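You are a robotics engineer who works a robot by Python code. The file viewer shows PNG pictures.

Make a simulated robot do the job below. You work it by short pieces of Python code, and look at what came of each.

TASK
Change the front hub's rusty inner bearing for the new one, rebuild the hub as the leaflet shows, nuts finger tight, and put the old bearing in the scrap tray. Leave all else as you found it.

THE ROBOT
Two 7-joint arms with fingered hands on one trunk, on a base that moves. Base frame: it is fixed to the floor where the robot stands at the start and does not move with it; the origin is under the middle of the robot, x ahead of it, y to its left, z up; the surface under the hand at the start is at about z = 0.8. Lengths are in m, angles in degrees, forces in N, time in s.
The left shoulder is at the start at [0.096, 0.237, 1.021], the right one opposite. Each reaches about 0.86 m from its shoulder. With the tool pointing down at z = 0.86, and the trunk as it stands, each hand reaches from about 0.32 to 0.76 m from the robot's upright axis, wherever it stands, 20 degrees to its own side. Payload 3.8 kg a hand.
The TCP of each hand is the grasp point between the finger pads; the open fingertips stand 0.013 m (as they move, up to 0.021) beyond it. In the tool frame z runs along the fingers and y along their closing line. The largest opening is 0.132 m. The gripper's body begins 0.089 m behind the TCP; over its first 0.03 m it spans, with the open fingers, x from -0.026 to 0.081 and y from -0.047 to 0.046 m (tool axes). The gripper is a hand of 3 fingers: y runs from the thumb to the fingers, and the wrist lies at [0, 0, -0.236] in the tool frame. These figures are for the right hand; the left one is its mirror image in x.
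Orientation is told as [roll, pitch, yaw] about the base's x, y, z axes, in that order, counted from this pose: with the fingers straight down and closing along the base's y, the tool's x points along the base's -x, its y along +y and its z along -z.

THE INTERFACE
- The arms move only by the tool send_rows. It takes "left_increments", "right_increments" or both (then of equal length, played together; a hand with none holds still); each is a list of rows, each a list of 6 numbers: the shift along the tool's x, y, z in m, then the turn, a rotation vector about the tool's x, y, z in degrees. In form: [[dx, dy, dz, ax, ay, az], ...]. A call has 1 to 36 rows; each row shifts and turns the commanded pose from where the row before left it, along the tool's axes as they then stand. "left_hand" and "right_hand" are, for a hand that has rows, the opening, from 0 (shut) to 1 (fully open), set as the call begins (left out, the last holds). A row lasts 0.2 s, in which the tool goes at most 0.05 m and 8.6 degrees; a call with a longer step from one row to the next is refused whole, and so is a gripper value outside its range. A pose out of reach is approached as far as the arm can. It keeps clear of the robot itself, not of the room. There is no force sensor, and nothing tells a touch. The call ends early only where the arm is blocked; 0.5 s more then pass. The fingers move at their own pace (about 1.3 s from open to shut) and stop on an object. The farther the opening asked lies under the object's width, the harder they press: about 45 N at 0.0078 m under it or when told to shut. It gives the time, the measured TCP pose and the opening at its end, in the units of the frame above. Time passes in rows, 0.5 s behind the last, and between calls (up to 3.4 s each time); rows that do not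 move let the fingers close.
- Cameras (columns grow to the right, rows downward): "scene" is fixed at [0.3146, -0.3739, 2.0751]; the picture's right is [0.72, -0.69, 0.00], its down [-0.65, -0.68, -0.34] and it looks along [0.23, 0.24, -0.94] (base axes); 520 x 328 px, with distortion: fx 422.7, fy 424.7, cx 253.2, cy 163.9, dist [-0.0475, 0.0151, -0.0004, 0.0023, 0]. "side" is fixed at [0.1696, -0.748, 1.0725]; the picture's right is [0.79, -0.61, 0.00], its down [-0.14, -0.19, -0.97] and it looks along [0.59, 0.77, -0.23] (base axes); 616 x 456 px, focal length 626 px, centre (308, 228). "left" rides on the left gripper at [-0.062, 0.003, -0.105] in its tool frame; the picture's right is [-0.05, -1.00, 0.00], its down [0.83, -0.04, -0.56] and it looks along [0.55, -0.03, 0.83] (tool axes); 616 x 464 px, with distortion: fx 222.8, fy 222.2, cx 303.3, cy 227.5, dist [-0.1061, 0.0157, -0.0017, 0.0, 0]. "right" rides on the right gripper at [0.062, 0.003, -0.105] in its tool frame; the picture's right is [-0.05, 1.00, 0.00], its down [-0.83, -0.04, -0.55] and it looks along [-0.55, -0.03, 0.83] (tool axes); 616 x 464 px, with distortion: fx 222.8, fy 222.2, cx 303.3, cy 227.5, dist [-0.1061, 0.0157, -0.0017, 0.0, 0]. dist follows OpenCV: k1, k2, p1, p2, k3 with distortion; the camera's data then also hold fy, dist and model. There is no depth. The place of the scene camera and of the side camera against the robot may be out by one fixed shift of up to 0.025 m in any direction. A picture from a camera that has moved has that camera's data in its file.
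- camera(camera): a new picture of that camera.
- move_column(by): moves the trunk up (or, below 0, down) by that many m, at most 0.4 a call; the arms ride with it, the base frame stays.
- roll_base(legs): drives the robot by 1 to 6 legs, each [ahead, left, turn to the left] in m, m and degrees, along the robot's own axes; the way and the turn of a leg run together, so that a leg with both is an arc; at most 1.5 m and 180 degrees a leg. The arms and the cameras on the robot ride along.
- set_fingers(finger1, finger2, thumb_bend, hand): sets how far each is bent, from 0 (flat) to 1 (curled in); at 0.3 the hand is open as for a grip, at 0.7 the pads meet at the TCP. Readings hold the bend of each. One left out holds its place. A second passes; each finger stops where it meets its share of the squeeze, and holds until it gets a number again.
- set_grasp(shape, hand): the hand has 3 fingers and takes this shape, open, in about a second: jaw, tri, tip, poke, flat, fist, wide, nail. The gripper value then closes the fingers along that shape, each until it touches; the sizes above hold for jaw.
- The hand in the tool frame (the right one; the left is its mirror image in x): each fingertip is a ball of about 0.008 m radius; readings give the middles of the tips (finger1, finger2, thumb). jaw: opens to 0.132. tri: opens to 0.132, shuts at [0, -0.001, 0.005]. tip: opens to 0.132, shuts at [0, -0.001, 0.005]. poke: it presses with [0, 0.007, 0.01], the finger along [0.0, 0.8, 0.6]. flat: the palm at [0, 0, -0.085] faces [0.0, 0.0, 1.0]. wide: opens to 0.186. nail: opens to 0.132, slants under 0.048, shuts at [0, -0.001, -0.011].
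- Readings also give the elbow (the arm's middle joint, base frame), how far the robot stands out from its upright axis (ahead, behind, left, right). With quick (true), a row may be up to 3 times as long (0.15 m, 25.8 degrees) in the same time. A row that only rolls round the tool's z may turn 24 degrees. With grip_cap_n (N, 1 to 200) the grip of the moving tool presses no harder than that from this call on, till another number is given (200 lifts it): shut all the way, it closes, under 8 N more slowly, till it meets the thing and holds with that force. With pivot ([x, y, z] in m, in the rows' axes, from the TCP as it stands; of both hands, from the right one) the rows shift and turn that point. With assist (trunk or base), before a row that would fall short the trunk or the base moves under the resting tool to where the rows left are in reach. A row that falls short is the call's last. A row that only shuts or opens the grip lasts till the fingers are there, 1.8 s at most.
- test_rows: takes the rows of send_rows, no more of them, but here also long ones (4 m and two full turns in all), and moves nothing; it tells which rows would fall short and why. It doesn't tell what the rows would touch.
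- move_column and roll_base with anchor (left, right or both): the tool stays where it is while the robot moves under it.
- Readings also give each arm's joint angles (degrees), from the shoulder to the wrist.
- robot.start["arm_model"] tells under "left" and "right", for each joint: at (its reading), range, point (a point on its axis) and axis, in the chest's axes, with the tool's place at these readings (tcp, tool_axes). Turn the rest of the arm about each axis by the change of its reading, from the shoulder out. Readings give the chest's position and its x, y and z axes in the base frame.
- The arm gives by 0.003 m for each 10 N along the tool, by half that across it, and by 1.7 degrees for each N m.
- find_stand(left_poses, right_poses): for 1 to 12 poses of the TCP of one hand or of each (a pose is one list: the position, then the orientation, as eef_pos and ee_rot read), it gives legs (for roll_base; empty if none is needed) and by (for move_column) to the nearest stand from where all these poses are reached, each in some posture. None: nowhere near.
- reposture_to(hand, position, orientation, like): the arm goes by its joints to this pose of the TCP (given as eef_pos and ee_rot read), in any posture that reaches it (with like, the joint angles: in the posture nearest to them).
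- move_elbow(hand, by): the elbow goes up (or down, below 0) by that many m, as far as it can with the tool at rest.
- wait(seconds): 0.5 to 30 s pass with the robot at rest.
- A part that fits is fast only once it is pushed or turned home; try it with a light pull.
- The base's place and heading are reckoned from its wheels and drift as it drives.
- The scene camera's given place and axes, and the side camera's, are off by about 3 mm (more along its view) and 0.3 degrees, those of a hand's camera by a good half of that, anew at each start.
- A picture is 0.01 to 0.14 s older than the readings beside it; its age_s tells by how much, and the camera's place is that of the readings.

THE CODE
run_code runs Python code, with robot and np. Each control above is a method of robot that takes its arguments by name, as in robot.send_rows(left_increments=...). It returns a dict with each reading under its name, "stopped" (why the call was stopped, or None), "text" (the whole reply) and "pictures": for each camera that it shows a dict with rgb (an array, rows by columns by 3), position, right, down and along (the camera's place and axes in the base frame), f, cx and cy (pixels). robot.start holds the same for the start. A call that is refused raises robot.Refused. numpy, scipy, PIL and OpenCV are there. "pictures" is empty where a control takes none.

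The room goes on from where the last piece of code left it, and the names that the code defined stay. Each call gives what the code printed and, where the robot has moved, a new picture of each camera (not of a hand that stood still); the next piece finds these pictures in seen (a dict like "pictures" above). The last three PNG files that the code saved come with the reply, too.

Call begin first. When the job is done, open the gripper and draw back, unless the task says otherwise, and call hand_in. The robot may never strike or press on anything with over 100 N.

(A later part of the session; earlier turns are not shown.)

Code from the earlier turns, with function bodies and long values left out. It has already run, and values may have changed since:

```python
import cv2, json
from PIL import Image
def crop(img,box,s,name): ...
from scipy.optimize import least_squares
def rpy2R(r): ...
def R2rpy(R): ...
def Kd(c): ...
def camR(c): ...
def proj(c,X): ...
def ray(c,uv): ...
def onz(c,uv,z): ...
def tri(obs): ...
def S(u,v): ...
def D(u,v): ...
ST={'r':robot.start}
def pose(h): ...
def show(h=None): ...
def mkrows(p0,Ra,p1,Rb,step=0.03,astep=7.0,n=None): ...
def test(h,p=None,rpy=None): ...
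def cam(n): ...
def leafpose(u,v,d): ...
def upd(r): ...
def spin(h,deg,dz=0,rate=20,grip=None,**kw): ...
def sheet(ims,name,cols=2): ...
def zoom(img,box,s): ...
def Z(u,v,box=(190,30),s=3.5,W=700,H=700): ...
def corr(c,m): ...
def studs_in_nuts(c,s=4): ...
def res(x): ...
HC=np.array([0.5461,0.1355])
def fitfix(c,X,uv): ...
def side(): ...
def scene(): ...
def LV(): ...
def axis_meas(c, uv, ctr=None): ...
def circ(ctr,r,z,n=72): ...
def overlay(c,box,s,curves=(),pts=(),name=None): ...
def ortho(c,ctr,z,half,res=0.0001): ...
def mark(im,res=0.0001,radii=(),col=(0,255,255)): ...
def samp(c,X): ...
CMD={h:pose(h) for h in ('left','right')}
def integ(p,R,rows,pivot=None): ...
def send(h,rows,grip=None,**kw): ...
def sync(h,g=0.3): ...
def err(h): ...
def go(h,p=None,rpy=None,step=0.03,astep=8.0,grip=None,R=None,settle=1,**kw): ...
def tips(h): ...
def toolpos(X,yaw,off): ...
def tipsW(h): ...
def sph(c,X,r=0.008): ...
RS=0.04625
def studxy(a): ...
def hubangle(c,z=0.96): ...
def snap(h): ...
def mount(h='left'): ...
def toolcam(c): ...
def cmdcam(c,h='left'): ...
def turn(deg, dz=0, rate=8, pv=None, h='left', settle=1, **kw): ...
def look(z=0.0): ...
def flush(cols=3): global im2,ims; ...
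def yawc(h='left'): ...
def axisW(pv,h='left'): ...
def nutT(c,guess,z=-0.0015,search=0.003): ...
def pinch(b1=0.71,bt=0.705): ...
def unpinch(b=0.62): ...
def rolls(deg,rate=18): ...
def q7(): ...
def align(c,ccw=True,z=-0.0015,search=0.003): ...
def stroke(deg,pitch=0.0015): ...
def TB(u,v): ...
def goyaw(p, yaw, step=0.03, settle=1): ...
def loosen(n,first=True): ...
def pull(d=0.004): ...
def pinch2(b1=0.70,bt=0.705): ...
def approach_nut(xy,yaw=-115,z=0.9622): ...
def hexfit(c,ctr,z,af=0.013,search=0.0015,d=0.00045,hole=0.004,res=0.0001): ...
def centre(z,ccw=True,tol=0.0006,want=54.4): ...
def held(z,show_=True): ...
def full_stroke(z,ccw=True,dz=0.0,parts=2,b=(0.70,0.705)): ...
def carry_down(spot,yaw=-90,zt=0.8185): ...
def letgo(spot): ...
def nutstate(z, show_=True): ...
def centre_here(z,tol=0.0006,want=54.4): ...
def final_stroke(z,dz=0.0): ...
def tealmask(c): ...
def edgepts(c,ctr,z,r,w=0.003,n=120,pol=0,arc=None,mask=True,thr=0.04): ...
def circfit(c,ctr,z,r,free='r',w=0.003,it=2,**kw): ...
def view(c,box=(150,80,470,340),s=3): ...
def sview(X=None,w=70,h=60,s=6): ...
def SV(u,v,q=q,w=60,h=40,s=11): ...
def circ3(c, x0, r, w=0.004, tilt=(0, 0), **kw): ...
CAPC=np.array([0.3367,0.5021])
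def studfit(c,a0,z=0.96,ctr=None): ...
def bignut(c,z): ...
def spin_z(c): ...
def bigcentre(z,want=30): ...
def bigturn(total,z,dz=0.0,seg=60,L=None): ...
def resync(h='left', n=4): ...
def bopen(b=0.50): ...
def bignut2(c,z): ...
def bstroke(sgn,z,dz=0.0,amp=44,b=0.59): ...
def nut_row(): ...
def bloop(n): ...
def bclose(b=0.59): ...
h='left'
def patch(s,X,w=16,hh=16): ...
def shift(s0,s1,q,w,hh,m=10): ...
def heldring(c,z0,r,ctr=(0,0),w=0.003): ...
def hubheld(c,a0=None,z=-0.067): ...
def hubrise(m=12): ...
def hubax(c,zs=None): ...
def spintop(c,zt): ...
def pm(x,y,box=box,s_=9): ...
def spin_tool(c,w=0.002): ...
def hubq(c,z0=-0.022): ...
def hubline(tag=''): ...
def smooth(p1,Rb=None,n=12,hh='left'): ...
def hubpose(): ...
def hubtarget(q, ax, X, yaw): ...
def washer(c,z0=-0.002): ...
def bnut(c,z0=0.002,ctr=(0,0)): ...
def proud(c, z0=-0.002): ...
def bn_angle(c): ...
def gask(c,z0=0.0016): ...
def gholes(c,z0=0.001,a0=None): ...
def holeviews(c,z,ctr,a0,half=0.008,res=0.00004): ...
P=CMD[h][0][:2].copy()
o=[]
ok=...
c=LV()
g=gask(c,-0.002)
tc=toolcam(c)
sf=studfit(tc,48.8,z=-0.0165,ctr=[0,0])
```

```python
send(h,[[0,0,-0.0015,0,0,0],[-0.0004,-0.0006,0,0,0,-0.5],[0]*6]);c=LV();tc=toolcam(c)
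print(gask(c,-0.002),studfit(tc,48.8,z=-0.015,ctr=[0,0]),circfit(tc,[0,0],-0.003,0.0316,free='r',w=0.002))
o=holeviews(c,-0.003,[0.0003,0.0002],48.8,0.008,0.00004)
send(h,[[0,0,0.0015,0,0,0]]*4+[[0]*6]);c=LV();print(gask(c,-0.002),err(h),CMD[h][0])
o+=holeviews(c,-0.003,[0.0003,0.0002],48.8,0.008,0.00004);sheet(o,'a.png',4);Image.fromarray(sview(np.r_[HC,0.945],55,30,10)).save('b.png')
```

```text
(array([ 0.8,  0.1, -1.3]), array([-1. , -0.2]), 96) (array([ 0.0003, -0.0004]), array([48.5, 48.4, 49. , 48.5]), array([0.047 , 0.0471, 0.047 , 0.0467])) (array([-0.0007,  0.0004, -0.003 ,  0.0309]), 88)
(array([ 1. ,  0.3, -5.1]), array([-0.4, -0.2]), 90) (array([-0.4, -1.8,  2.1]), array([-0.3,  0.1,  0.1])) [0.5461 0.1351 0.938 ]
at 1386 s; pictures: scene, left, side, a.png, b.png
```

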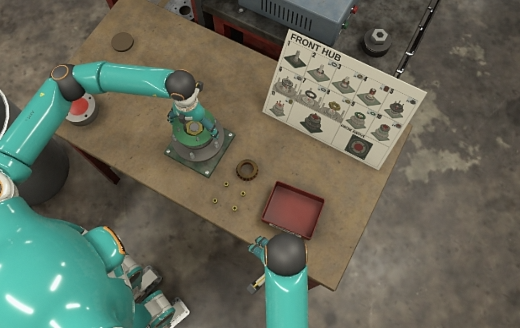

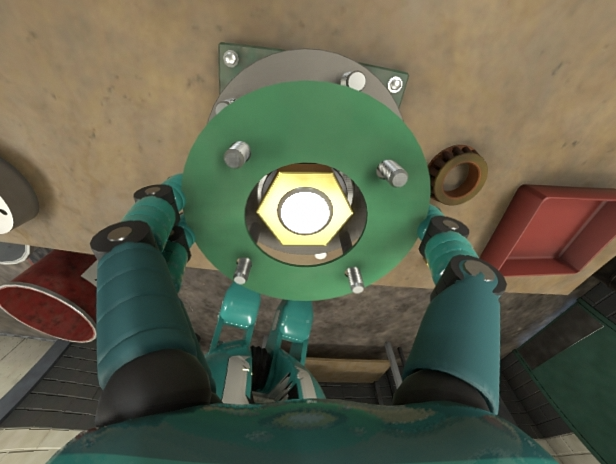

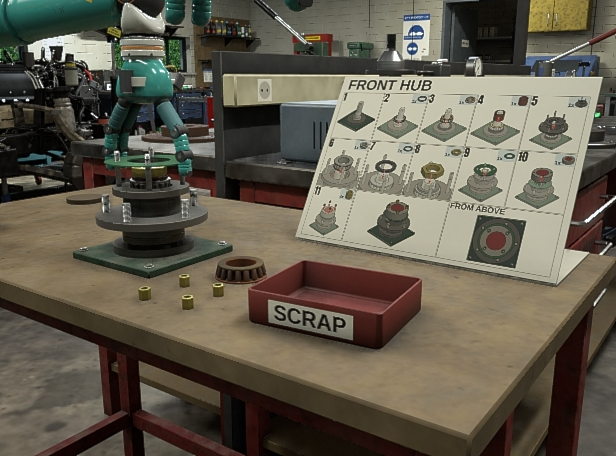

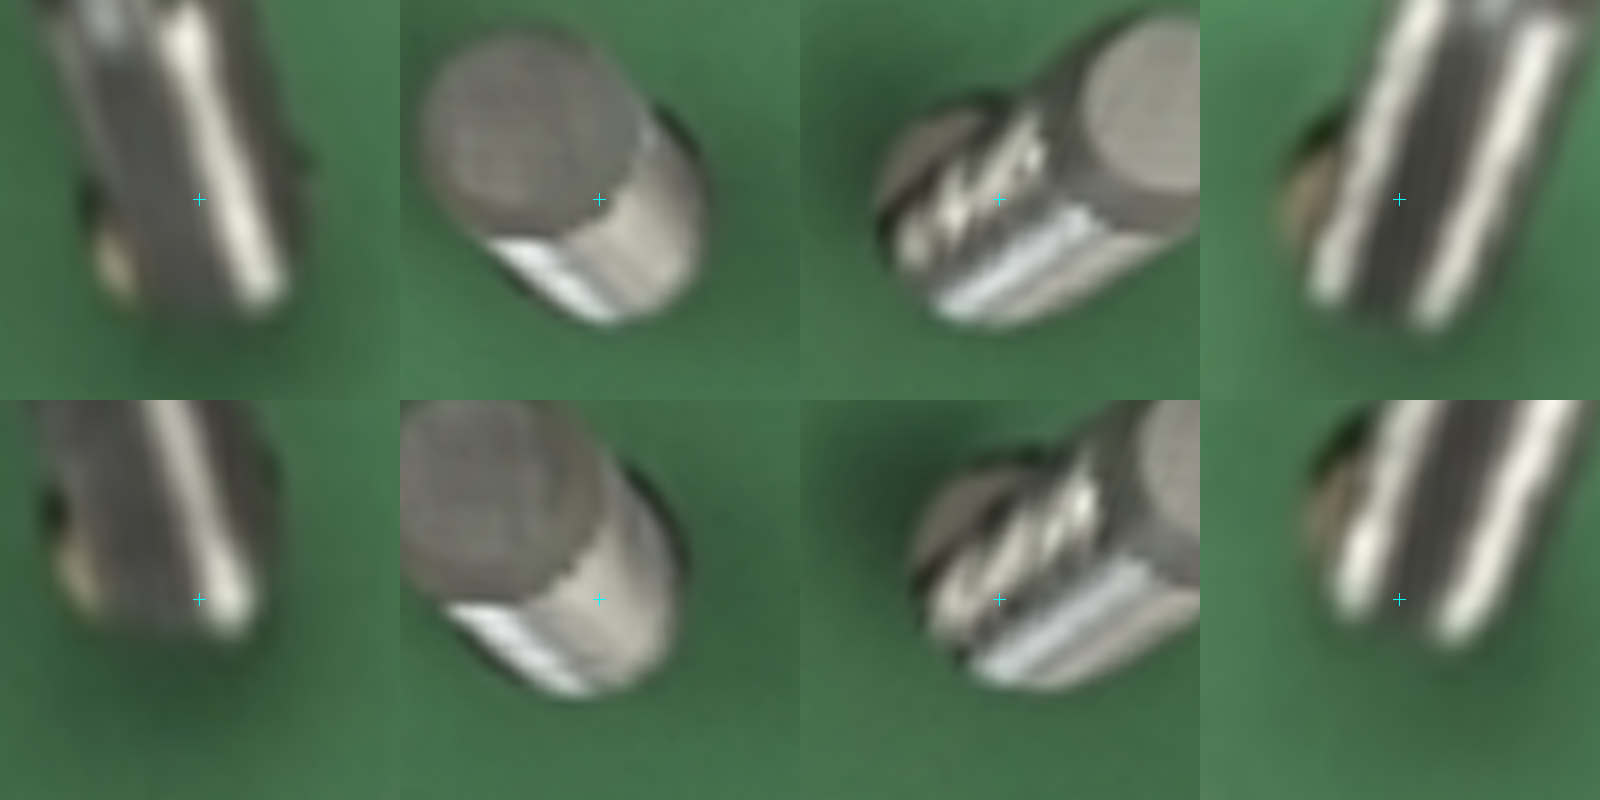

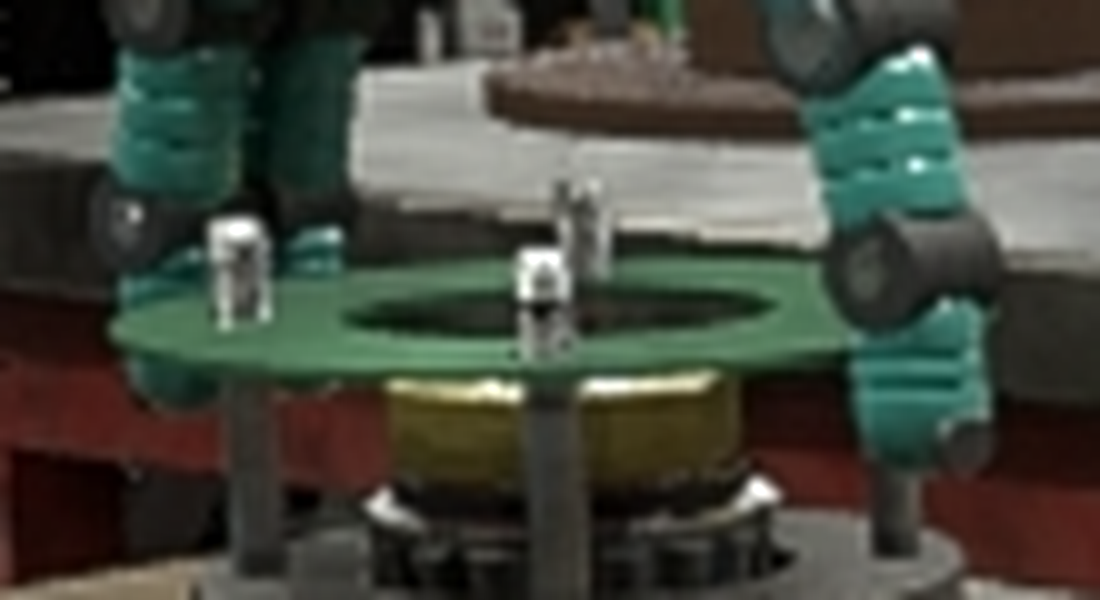

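```python
def studs_tool(c,a0,z0):
    tc=toolcam(c);m,a,r_=studfit(tc,a0,z=z0,ctr=[0,0]);s_=r_.mean()/RS;cp=tc['position'];X=cp+(np.r_[m,z0]-cp)/s_
    m,a,r_=studfit(tc,a0,z=X[2],ctr=X[:2]);s_=r_.mean()/RS;X=cp+(np.r_[m,X[2]]-cp)/s_
    return X,a.mean(),r_.std()
send(h,[[0,0,-0.002,0,0,0]]*3+[[0]*6])
for k in range(4):
    c=LV();g=gask(c,-0.005);X,a,sd=studs_tool(c,48.7,CMD[h][0][2]-0.9605);d=X[:2]-(g[0][:2]-[0.7,0])/1000
    print(g,(X*1000).round(1),round(a,1),round(sd*1000,2),'off',(d*1000).round(2),err(h)[0])
    if np.linalg.norm(d)<0.00025 or k==3: break
    send(h,[[d[0],d[1],-0.001,0,0,np.clip(a-48.8,-0.5,0.5)],[0,0,0.001,0,0,0],[0]*6])
sheet(holeviews(c,g[0][2]/1000-0.001,(g[0][:2]-[0.7,0])/1000,48.8,0.008,0.00004),'a.png',4);Image.fromarray(sview(np.r_[HC,0.945],55,30,10)).save('b.png')
```

```text
(array([ 1.2,  0.4, -4. ]), array([-1. ,  0.1]), 94) [ -0.3  -0.  -16.5] 48.8 0.12 off [-0.84 -0.44] [ 0.  -1.4  0.7]
(array([ 1.3,  0.4, -3.9]), array([-1. ,  0.1]), 93) [ -0.2  -0.1 -16.3] 48.8 0.08 off [-0.78 -0.54] [-0.8 -1.4  0.7]
(array([ 1.4,  0.4, -4. ]), array([-0.4, -0. ]), 93) [  1.1   1.3 -16.7] 48.8 0.09 off [0.4  0.95] [-0.6 -1.4  0.8]
(array([ 1.4,  0.4, -4. ]), array([-0.5, -0.1]), 100) [  0.7   0.1 -16.5] 48.7 0.16 off [-0.  -0.3] [-0.5 -2.2 -0.1]
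at 1389 s; pictures: scene, left, side, a.png, b.png
```

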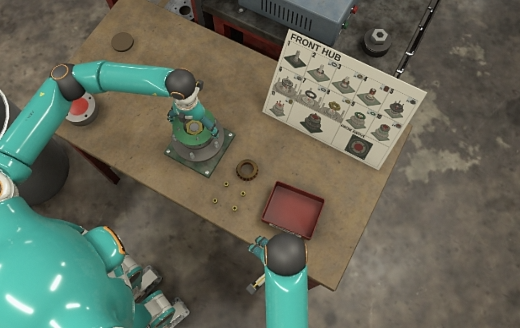

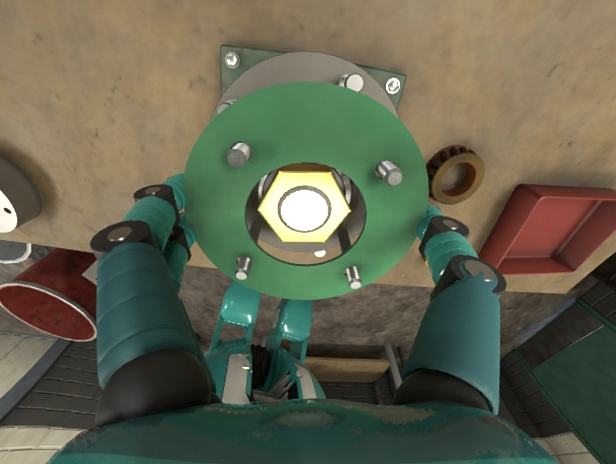

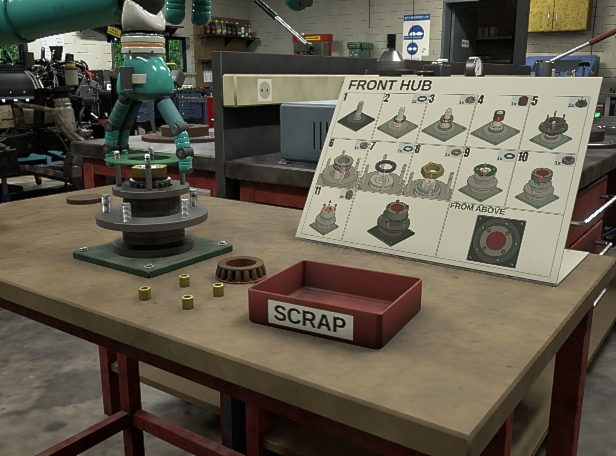

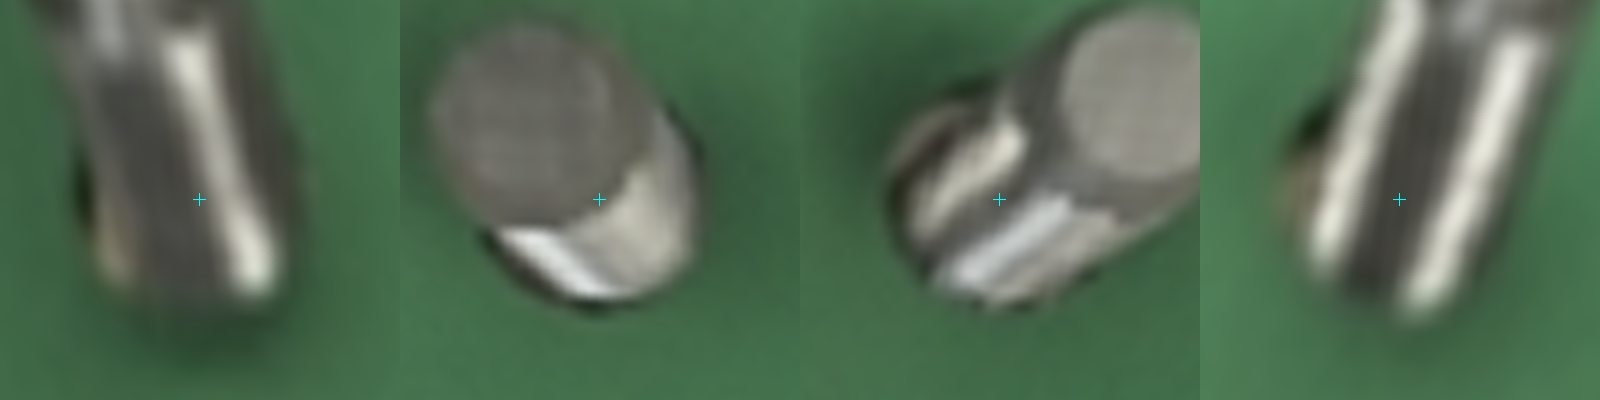

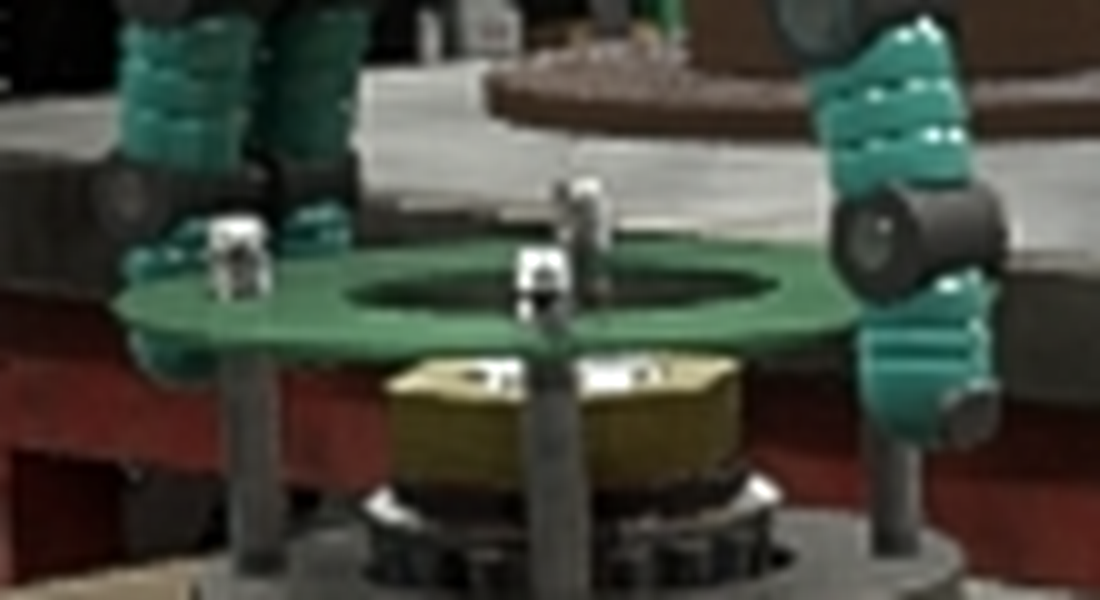

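```python
def gstate():
    c=LV();g=gask(c,-0.004);X,a,sd=studs_tool(c,48.7,CMD[h][0][2]-0.9605);d=X[:2]-(g[0][:2]-[0.7,0])/1000
    print(CMD[h][0].round(4),g,(X*1000).round(1),round(a,1),round(sd*1000,2),'off',(d*1000).round(2),'below tips',round(g[0][2]-X[2]*1000,1),err(h)[0]);return c,g,X,a,d
for k in range(2):
    send(h,[[0,0,0.002,0,0,0]]*2+[[0]*6]);c,g,X,a,d=gstate()
Image.fromarray(sview(np.r_[HC,0.935],55,30,10)).save('b.png')
```

```text
[0.5472 0.1356 0.94  ] (array([ 1.4,  0.4, -3.9]), array([-0.5, -0.1]), 91) [  0.7   0.3 -20.3] 48.7 0.15 off [ 0.02 -0.11] below tips 16.4 [-0.4 -2.   1.9]
[0.5472 0.1356 0.936 ] (array([ 1.4,  0.4, -4. ]), array([-0.4, -0.1]), 92) [  0.9   0.2 -24.4] 48.8 0.15 off [ 0.25 -0.23] below tips 20.4 [ 0.1 -1.4  0.4]
at 1390 s; pictures: scene, left, side, b.png
```

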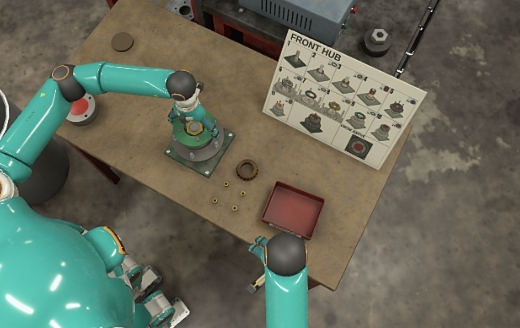

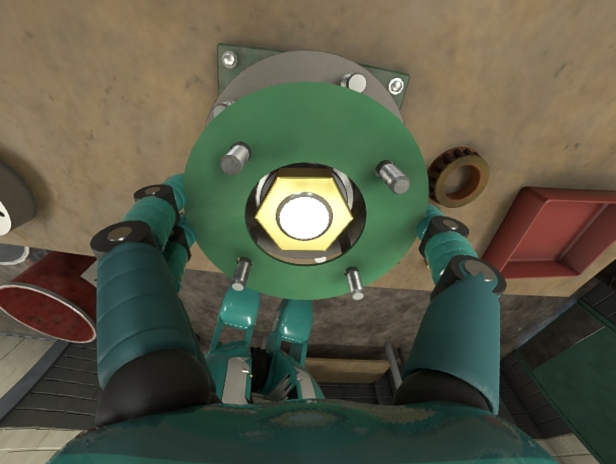

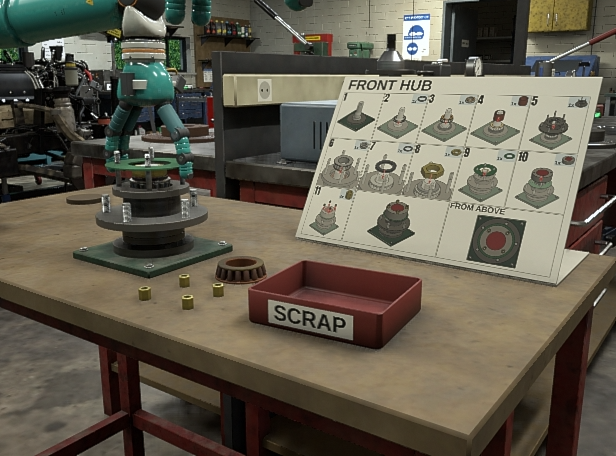

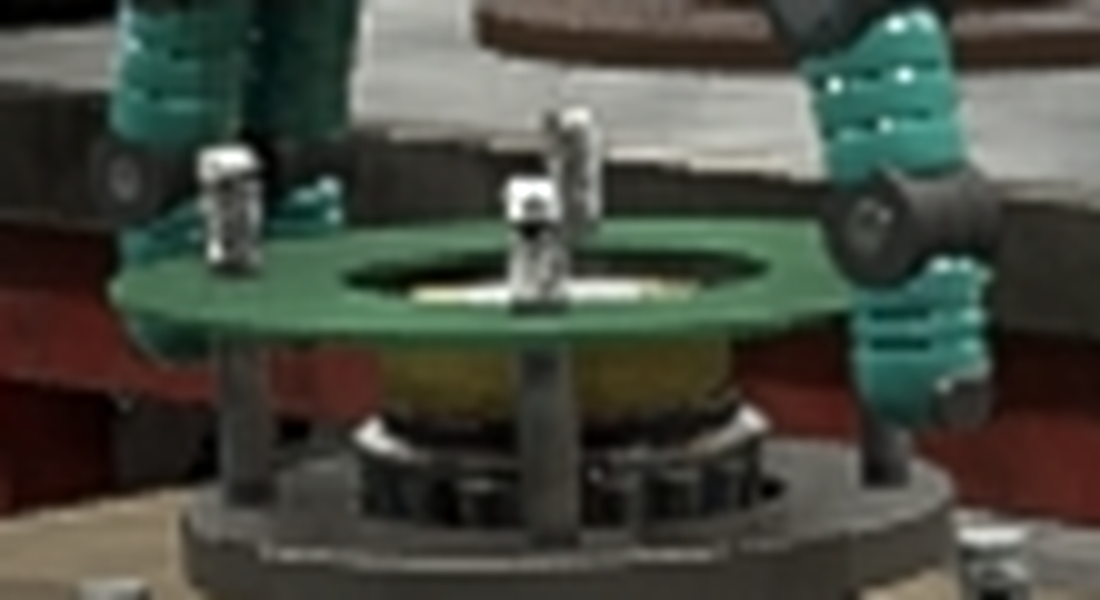

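```python
P=CMD[h][0][:2].copy();o=[];ok=True
for z,st in ((0.922,0.003),(0.913,0.003),(0.907,0.002)):
    go(h,[*P,z],step=st,settle=0);c=LV();g=gask(c,-0.004);e=err(h);print(z,g,e);o.append(sview(np.r_[HC,0.92],55,32,6))
    if abs(g[1]).max()>4 or g[0][2]<-6.5 or e[0][2]>3.5: ok=False;break
if ok:
    send(h,[[0]*6]*3,grip=0.70);send(h,[[0]*6]*2,grip=0.82);go(h,[*P,0.935],step=0.006,settle=0);go(h,[*P,0.99],step=0.02,settle=1)
    c=LV();cc=cmdcam(c);print(circ3(cc,[*P,0.908],0.064,w=0.003,green=True),studfit(cc,-27),hexfit(cc,P,0.9355,af=0.046,search=0.003,hole=0.0152,res=0.0002,d=0.0007),nut_row())
    Image.fromarray(view(c,(200,80,410,270),5)).save('a.png');o.append(sview(np.r_[HC,0.92],55,32,6))
sheet(o,'b.png',2)
```

```text
0.922 (array([ 1.4,  0.5, -3.9]), array([-0.4,  0.1]), 99) (array([-1. , -0.6,  0.9]), array([-0.3,  0.2,  0.1]))
0.913 (array([ 1.3,  0.4, -4. ]), array([-0.1,  0.2]), 97) (array([-0.5, -0.9,  0.6]), array([-0.2,  0.2,  0.1]))
0.907 (array([ 1.4,  0.4, -3.9]), array([-0.2,  0.1]), 94) (array([-0.4, -0.3,  0.5]), array([-0.2,  0.2,  0.1]))
(array([0.5452, 0.1356, 0.907 ]), array([1. , 0.1]), 119) (array([0.5465, 0.1349]), array([-27.3, -26.7, -27. , -26.8]), array([0.046 , 0.046 , 0.0459, 0.0458])) (array([0.5457, 0.1356]), 25.2, 16.6) -48.1
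at 1398 s; pictures: scene, left, side, a.png, b.png
```

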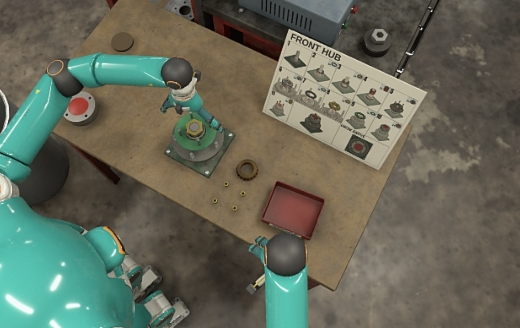

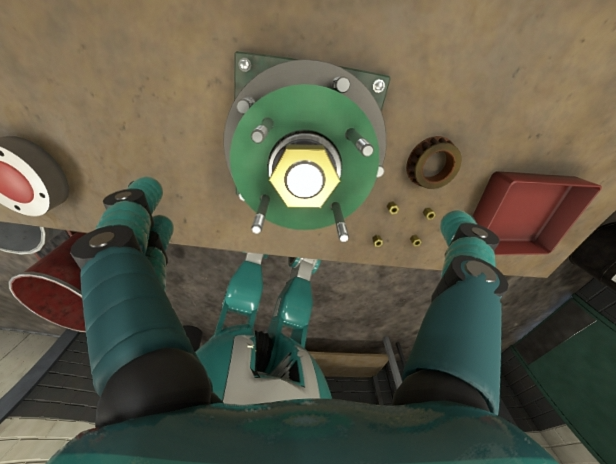

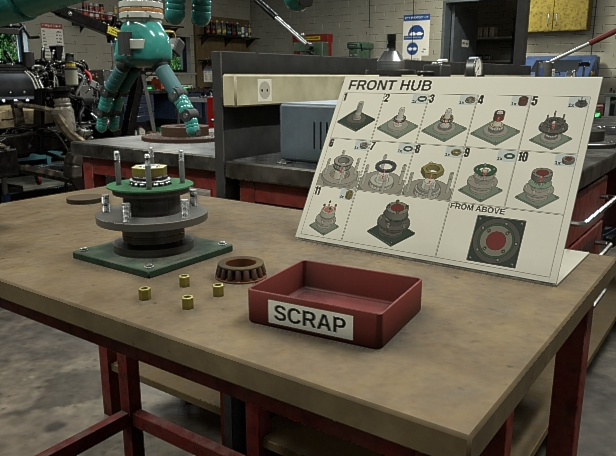

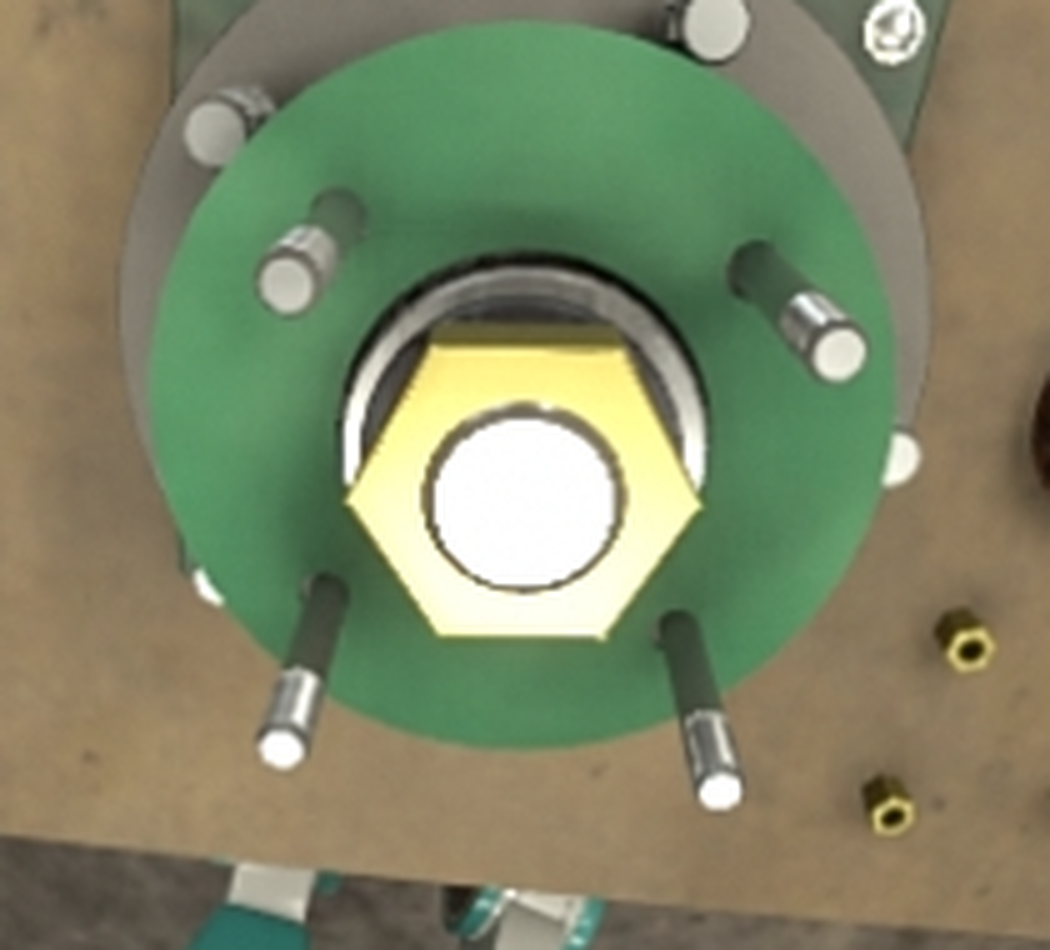

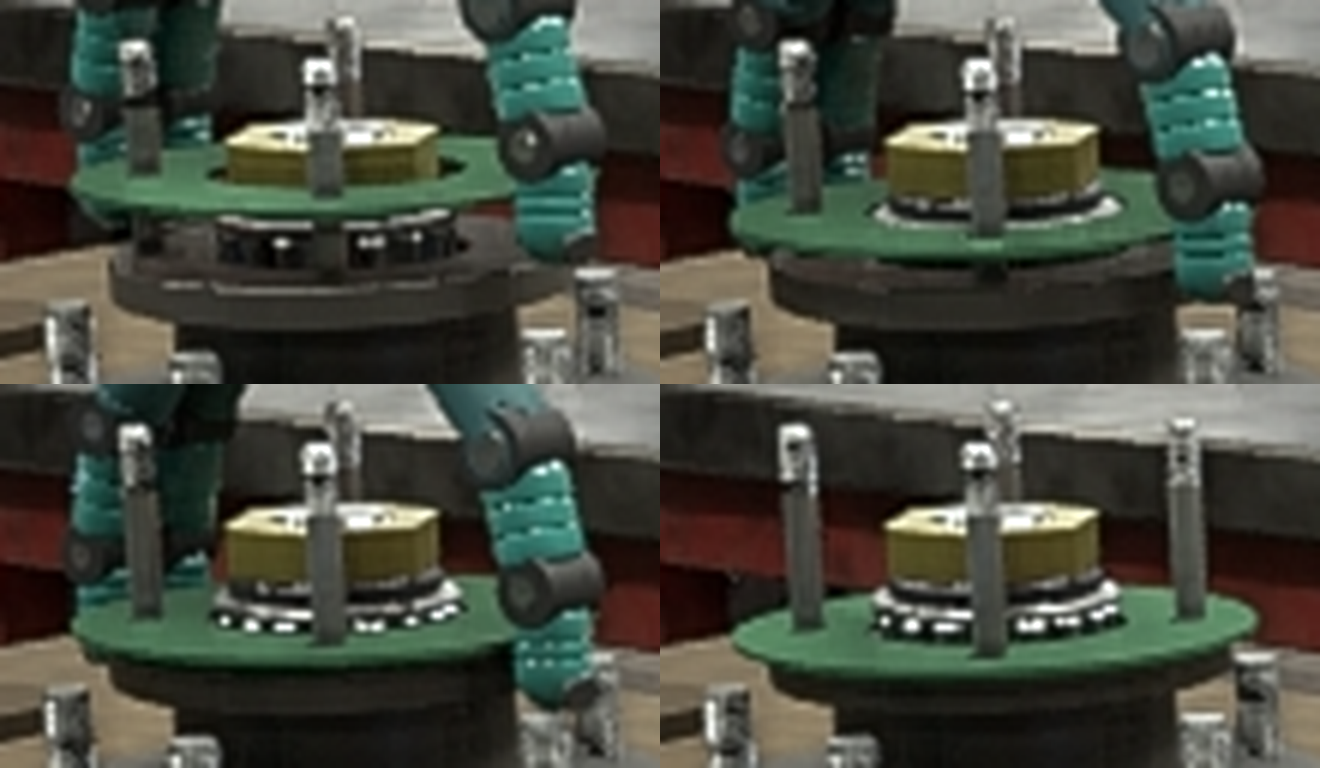

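```python
def wheel2(c,zt,guess):
    # centres of the two near wheel-stud tops in the tool frame, on the plane zt
    tc=toolcam(c);out=[]
    for g in guess:
        im=ortho(tc,g,zt,0.012,0.0002).astype(np.float32).mean(-1);n=im.shape[0];yy,xx=np.mgrid[:n,:n]-(n-1)/2
        rr=np.hypot(*(np.mgrid[:71,:71]-35))*0.0002;k0=((rr<0.004)/(rr<0.004).sum()).astype(np.float32);k1=(((rr>0.0053)&(rr<0.0065))/((rr>0.0053)&(rr<0.0065)).sum()).astype(np.float32)
        m0=cv2.filter2D(im,-1,k0);sd_=np.sqrt(np.clip(cv2.filter2D(im*im,-1,k0)-m0**2,0,None));m=m0-cv2.filter2D(im,-1,k1)-2.5*sd_
        m[np.hypot(xx,yy)*0.0002>0.005]=-1e9;i,j=np.unravel_index(m.argmax(),m.shape);g=np.array(g)-np.array([yy[i,j],xx[i,j]])*0.0002
        r=circfit(tc,g,zt,0.005,w=0.0012,n=60,pol=-1,free='r',mask=False);out.append(r[0] if r else np.r_[g,zt,0])
    return np.array(out)
REF={};o=[];WG=[[-0.0575,0.0415],[-0.0575,-0.0415]]
for z in (0.987,0.970):
    go(h,[*HC,z],[0,0,35],step=0.01,settle=2);c=LV();X,a,sd=studs_tool(c,62,z-0.9605);zt=X[2]+0.0735
    w=wheel2(c,zt,np.array(WG)+X[:2]);REF[z]=(X,a,w,c);print(z,(X*1000).round(2),round(a,2),sd,(w*1000).round(2),((w[:,:2]-X[:2])*1000).round(2),err(h))
    o.append(overlay(toolcam(c),(200,40,410,260),4,[circ(w[0],w[0][3],zt),circ(w[1],w[1][3],zt)]))
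sheet(o,'a.png',2)
go(h,[*HC,1.0],step=0.02,settle=0);go(h,[0.44,0.34,1.0],[0,0,59],step=0.04,settle=0);upd(robot.set_grasp(shape='jaw',hand=h));send(h,[[0]*6],grip=1.0,grip_cap_n=25)
go(h,[*CAPC[:2],0.95],step=0.04,settle=0);go(h,[*CAPC[:2],0.855],step=0.03,settle=2)
c=LV();cc=cmdcam(c);f=circ3(cc,[*CAPC[:2],0.836],0.0566,w=0.004);print(f,err(h))
Image.fromarray(mark(ortho(cc,f[0],f[0][2],0.07,0.00015),0.00015,(0.0566,RS))).save('b.png')
```

```text
0.987 [ 0.28 -0.56 26.99] 61.95 0.00012990381056766353 [[-55.23  43.03 100.49   5.13]
 [-56.85 -41.62 100.49   5.28]] [[-55.51  43.59]
 [-57.13 -41.06]] (array([ 0.5,  0.1, -0.7]), array([-0.2,  0.1,  0.1]))
0.97 [-0.22 -0.42 10.18] 61.82 0.00012990381056766651 [[-55.79  43.42  83.68   5.18]
 [-57.57 -41.66  83.68   5.3 ]] [[-55.57  43.84]
 [-57.36 -41.24]] (array([-1.2, -0.7, -0.3]), array([-0.3,  0.2, -0.1]))
(array([0.3375, 0.5042, 0.8363]), array([0.2, 0.4]), 157) (array([ 0.6, -2.5, -0.1]), array([-0.3,  0.4, -0.3]))
at 1407 s; pictures: scene, left, side, a.png, b.png
```

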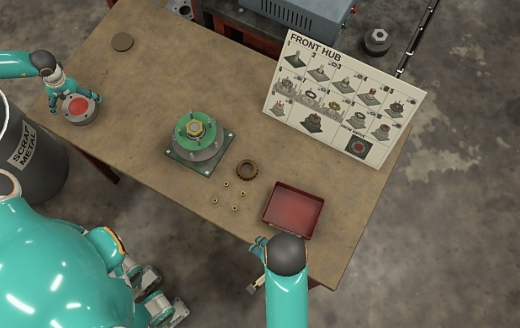

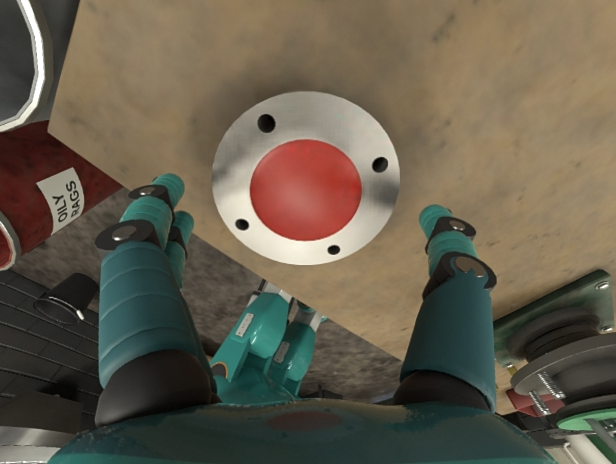

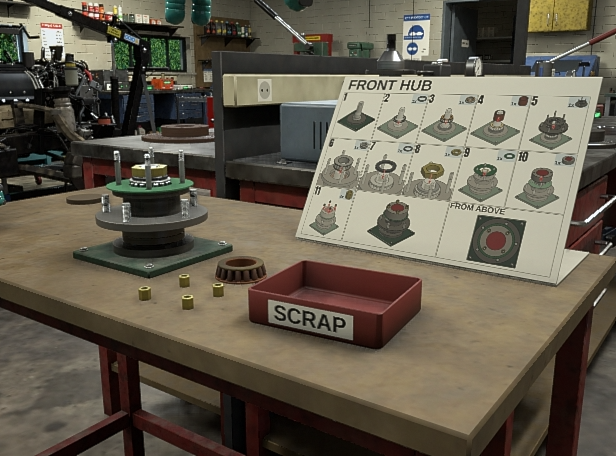

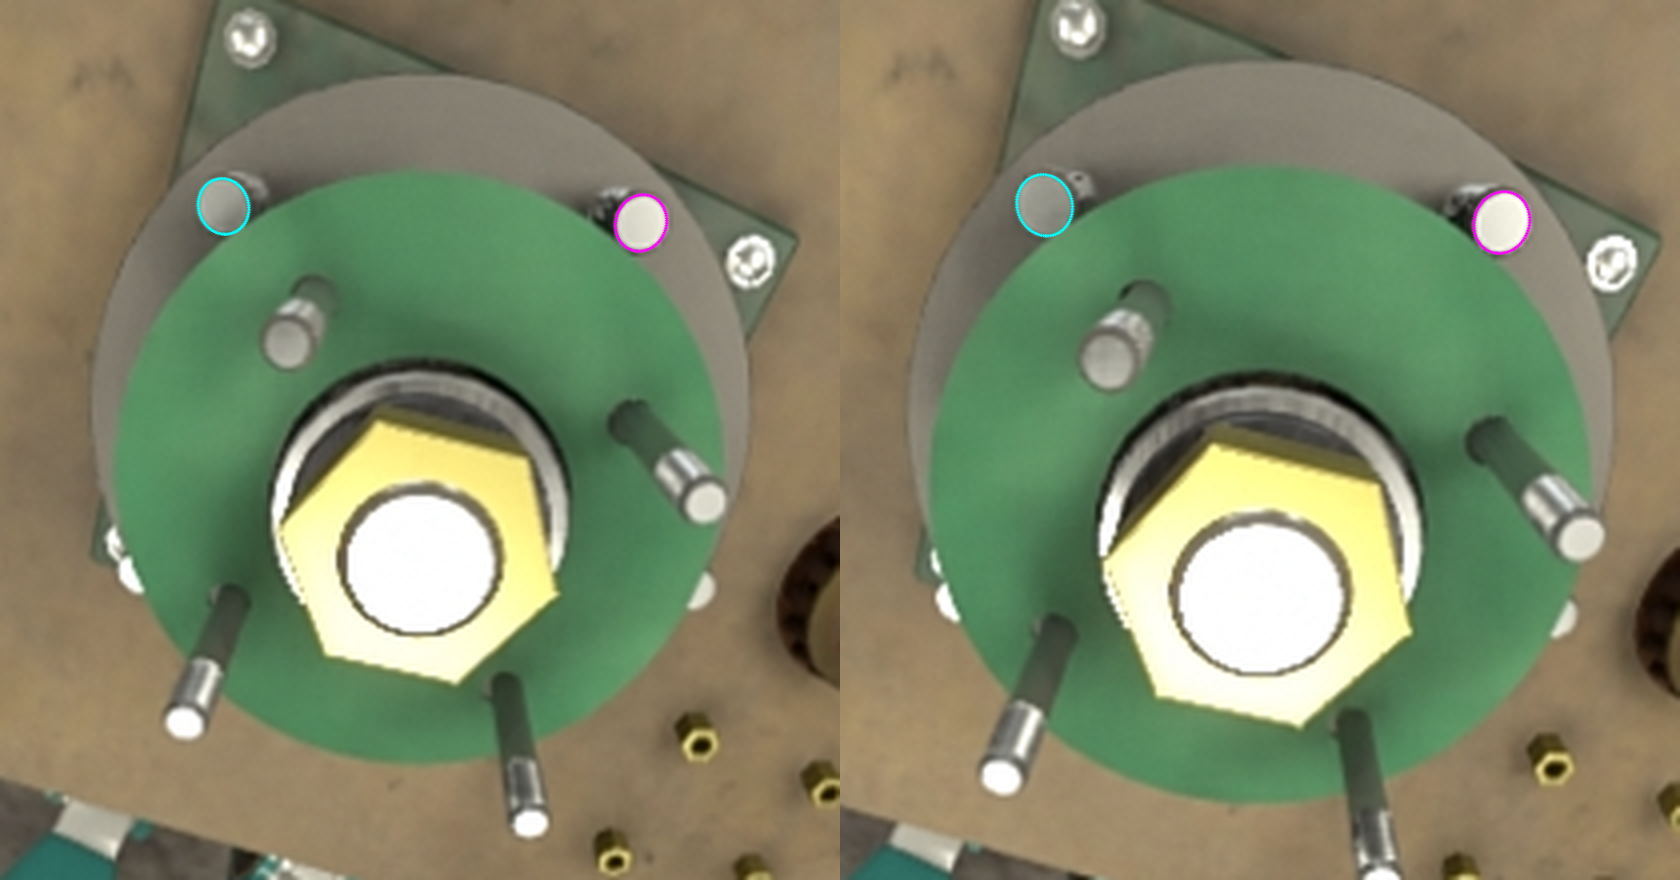

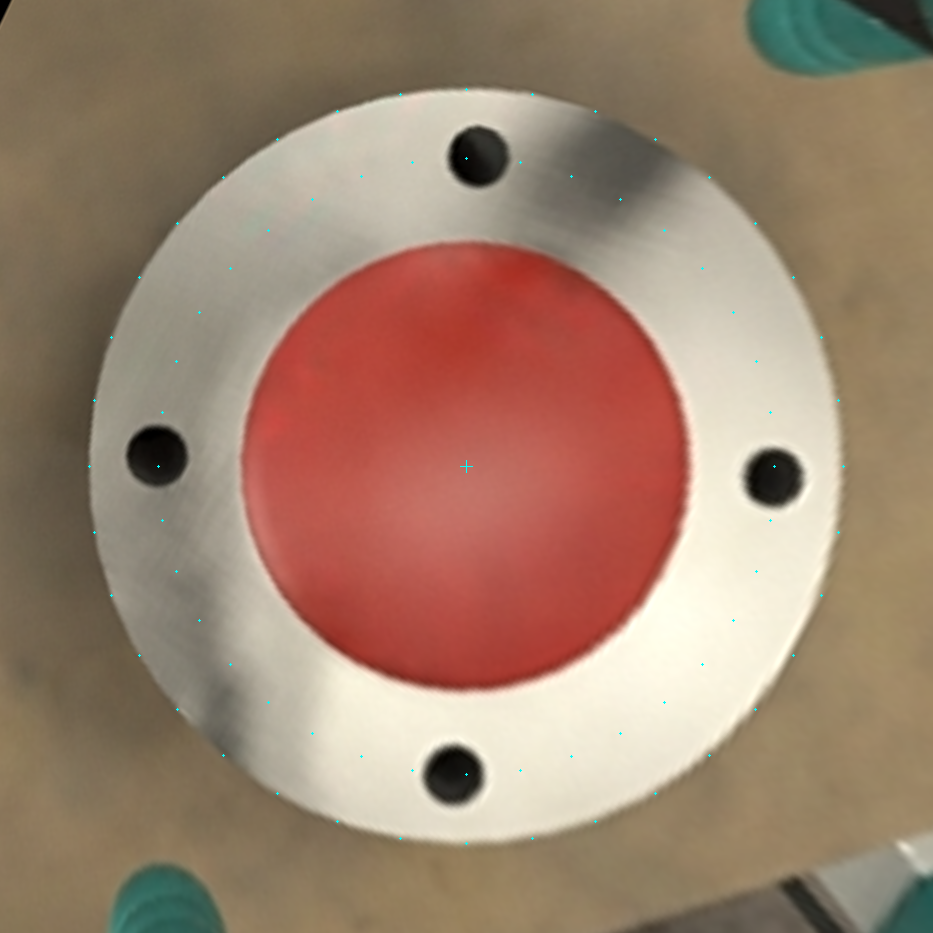

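```python
CP=f[0][:2].copy()
go(h,[*CP,0.835],step=0.008,settle=0);go(h,[*CP,0.8213],step=0.005,settle=1)
def cappose(c,z0=-0.015,a0=61.5):
    tc=toolcam(c);q_,t,n=circ3(tc,[0,0,z0],0.0566,w=0.003);uv=[]
    for k in range(4):
        a=np.radians(a0+90*k);g=q_[:2]+RS*np.array([np.cos(a),np.sin(a)]);zz=q_[2]+np.radians(t)@(g-q_[:2])
        r=circfit(tc,g,zz,0.00465,free='',w=0.002,n=60,pol=1,mask=False);r=circfit(tc,r[0],zz,0.00465,free='r',w=0.001,n=60,pol=1,mask=False);uv.append(proj(tc,r[0][:3])[0])
    uv=np.array(uv)
    def model(x):
        a=np.radians(x[5]+90*np.arange(4));d=RS*np.c_[np.cos(a),np.sin(a)];return np.c_[x[0]+d[:,0],x[1]+d[:,1],x[2]+d@np.radians(x[3:5])]
    s_=least_squares(lambda x:(proj(tc,model(x))-uv).ravel(),[*q_,*t,a0],x_scale=[1e-3]*3+[1]*3);x=s_.x
    return x,dict(rim=((q_*1000).round(1),t,n),holes=((x[:3]*1000).round(2),x[3:5].round(1),round(x[5],2),round(float(abs(s_.fun).max()),2)))
c=LV();print(cappose(c)[1],err(h))
send(h,[[0]*6]*5,grip=0.7,grip_cap_n=25);c=LV();print(cappose(c)[1],tips(h).tolist(),ST['r']['left_grip_width'])
go(h,[*CP,0.833],step=0.002,settle=1);c=LV();print(cappose(c)[1],err(h),ST['r']['left_grip_width'])
upd(robot.wait(seconds=3));c=LV();print(cappose(c)[1],err(h),ST['r']['left_grip_width'])
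```

```text
{'rim': (array([ -0.7,  -0.5, -15.4]), array([ 0.4, -0.1]), 143), 'holes': (array([ -1.04,  -0.32, -16.09]), array([0.6, 0.1]), np.float64(61.15), 0.08)} (array([ 0.5, -2.9, -0.5]), array([-0.2,  0.4, -0.3]))
{'rim': (array([ -1. ,  -0.4, -15.8]), array([0.5, 0.3]), 132), 'holes': (array([ -1.37,  -0.24, -16.37]), array([0.7, 0.5]), np.float64(61.11), 0.09)} [[-0.0109, 0.0591, 0.0051], [0.0122, 0.0577, 0.0048], [0.0004, -0.0612, 0.0049]] 0.1038
{'rim': (array([ -1.1,  -0.3, -15.5]), array([0.5, 0.5]), 128), 'holes': (array([ -1.4 ,  -0.17, -16.04]), array([0.6, 0.7]), np.float64(61.14), 0.08)} (array([-1. , -1.2,  0.5]), array([-0.4,  0.3, -0.4])) 0.1038
{'rim': (array([ -1. ,  -0.3, -15.5]), array([0.5, 0.5]), 128), 'holes': (array([ -1.41,  -0.16, -16.04]), array([0.6, 0.7]), np.float64(61.14), 0.08)} (array([-0.8, -1.1,  0.2]), array([-0.4,  0.3, -0.4])) 0.1038
at 1415 s; pictures: scene, left, side
```

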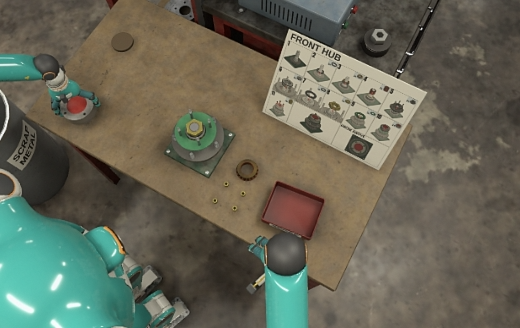

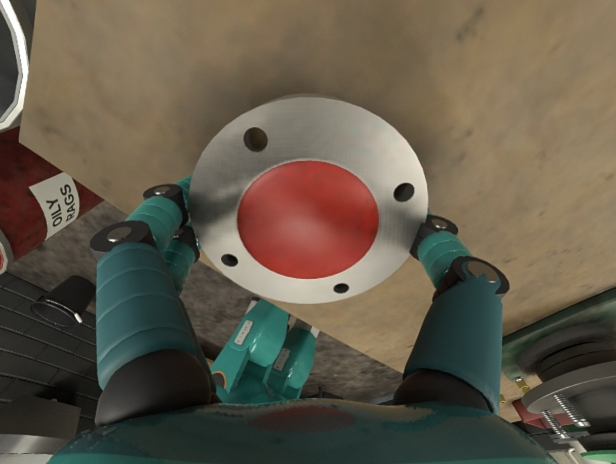

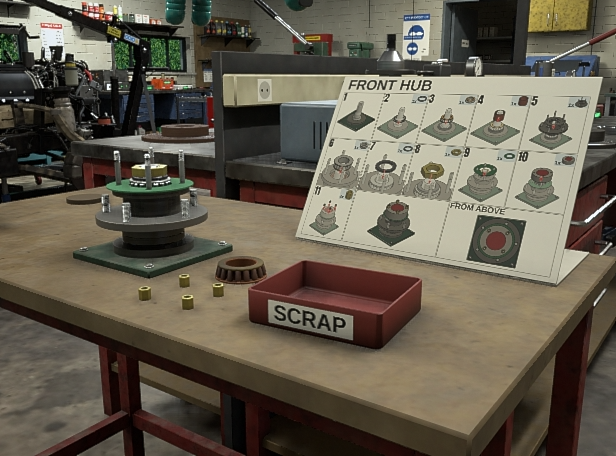

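```python
xc,_=cappose(c)
def hub_from_wheel(c,zkey):
    Xr,ar,wr,_=REF[zkey];zt=wr[0,2]+(CMD[h][0][2]-zkey)
    w=wheel2(c,zt,wr[:,:2]+[-0.0015,-0.0003]);cp=toolcam(c)['position']
    s_=np.linalg.norm(w[0,:2]-w[1,:2])/np.linalg.norm(wr[0,:2]-wr[1,:2]);W=cp+(w[:,:3]-cp)/s_
    ang=lambda P:np.arctan2(*(P[0,:2]-P[1,:2])[::-1]);dth=ang(W)-ang(wr)
    Rz=np.array([[np.cos(dth),-np.sin(dth)],[np.sin(dth),np.cos(dth)]])
    X=W[:,:2].mean(0)+Rz@(Xr[:2]-wr[:,:2].mean(0));return np.r_[X,W[0,2]-0.0735],ar+np.degrees(dth),w
def capoff(zkey):
    c=LV();x,_=cappose(c,-0.016);X,a,w=hub_from_wheel(c,zkey)
    b=x[:2]+0.037*np.array([-np.radians(x[3]-0.3),-np.radians(x[4])]);d=X[:2]-b
    print(CMD[h][0].round(4),'cap',_['holes'],'studs',(X*1000).round(1),round(a,2),(w[:,3]*1000).round(1),'off',(d*1000).round(2),round(a-x[5],2),'gap',round((X[2]-x[2]-0.037)*1000,1),err(h))
    return c,d,a-x[5],w
off=np.array([-0.0016,-0.0006,0])
smooth([0.36,0.47,1.005],n=11);smooth(toolpos([*HC,1.005],34.2,off),rpy2R([0,0,34.2]),n=14);go(h,toolpos([*HC,0.987],34.2,off),step=0.005,settle=1)
c,d,da,w=capoff(0.987)
Image.fromarray(overlay(toolcam(c),(170,40,440,320),4,[circ(w[0],w[0][3],w[0][2]),circ(w[1],w[1][3],w[1][2])])).save('a.png');Image.fromarray(sview(np.r_[HC,0.965],55,35,10)).save('b.png')
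```

```text
[0.5444 0.1351 0.987 ] cap (array([ -1.74,  -0.15, -15.57]), array([0.5, 0.9]), np.float64(61.12), 0.05) studs [-2.2 -0.5 26.1] 61.0 [5.2 5.4] off [-0.32  0.21] -0.12 gap 4.7 (array([-0.2, -0.8, -0.4]), array([-0.3,  0.1, -0.2]))
at 1422 s; pictures: scene, left, side, a.png, b.png
```

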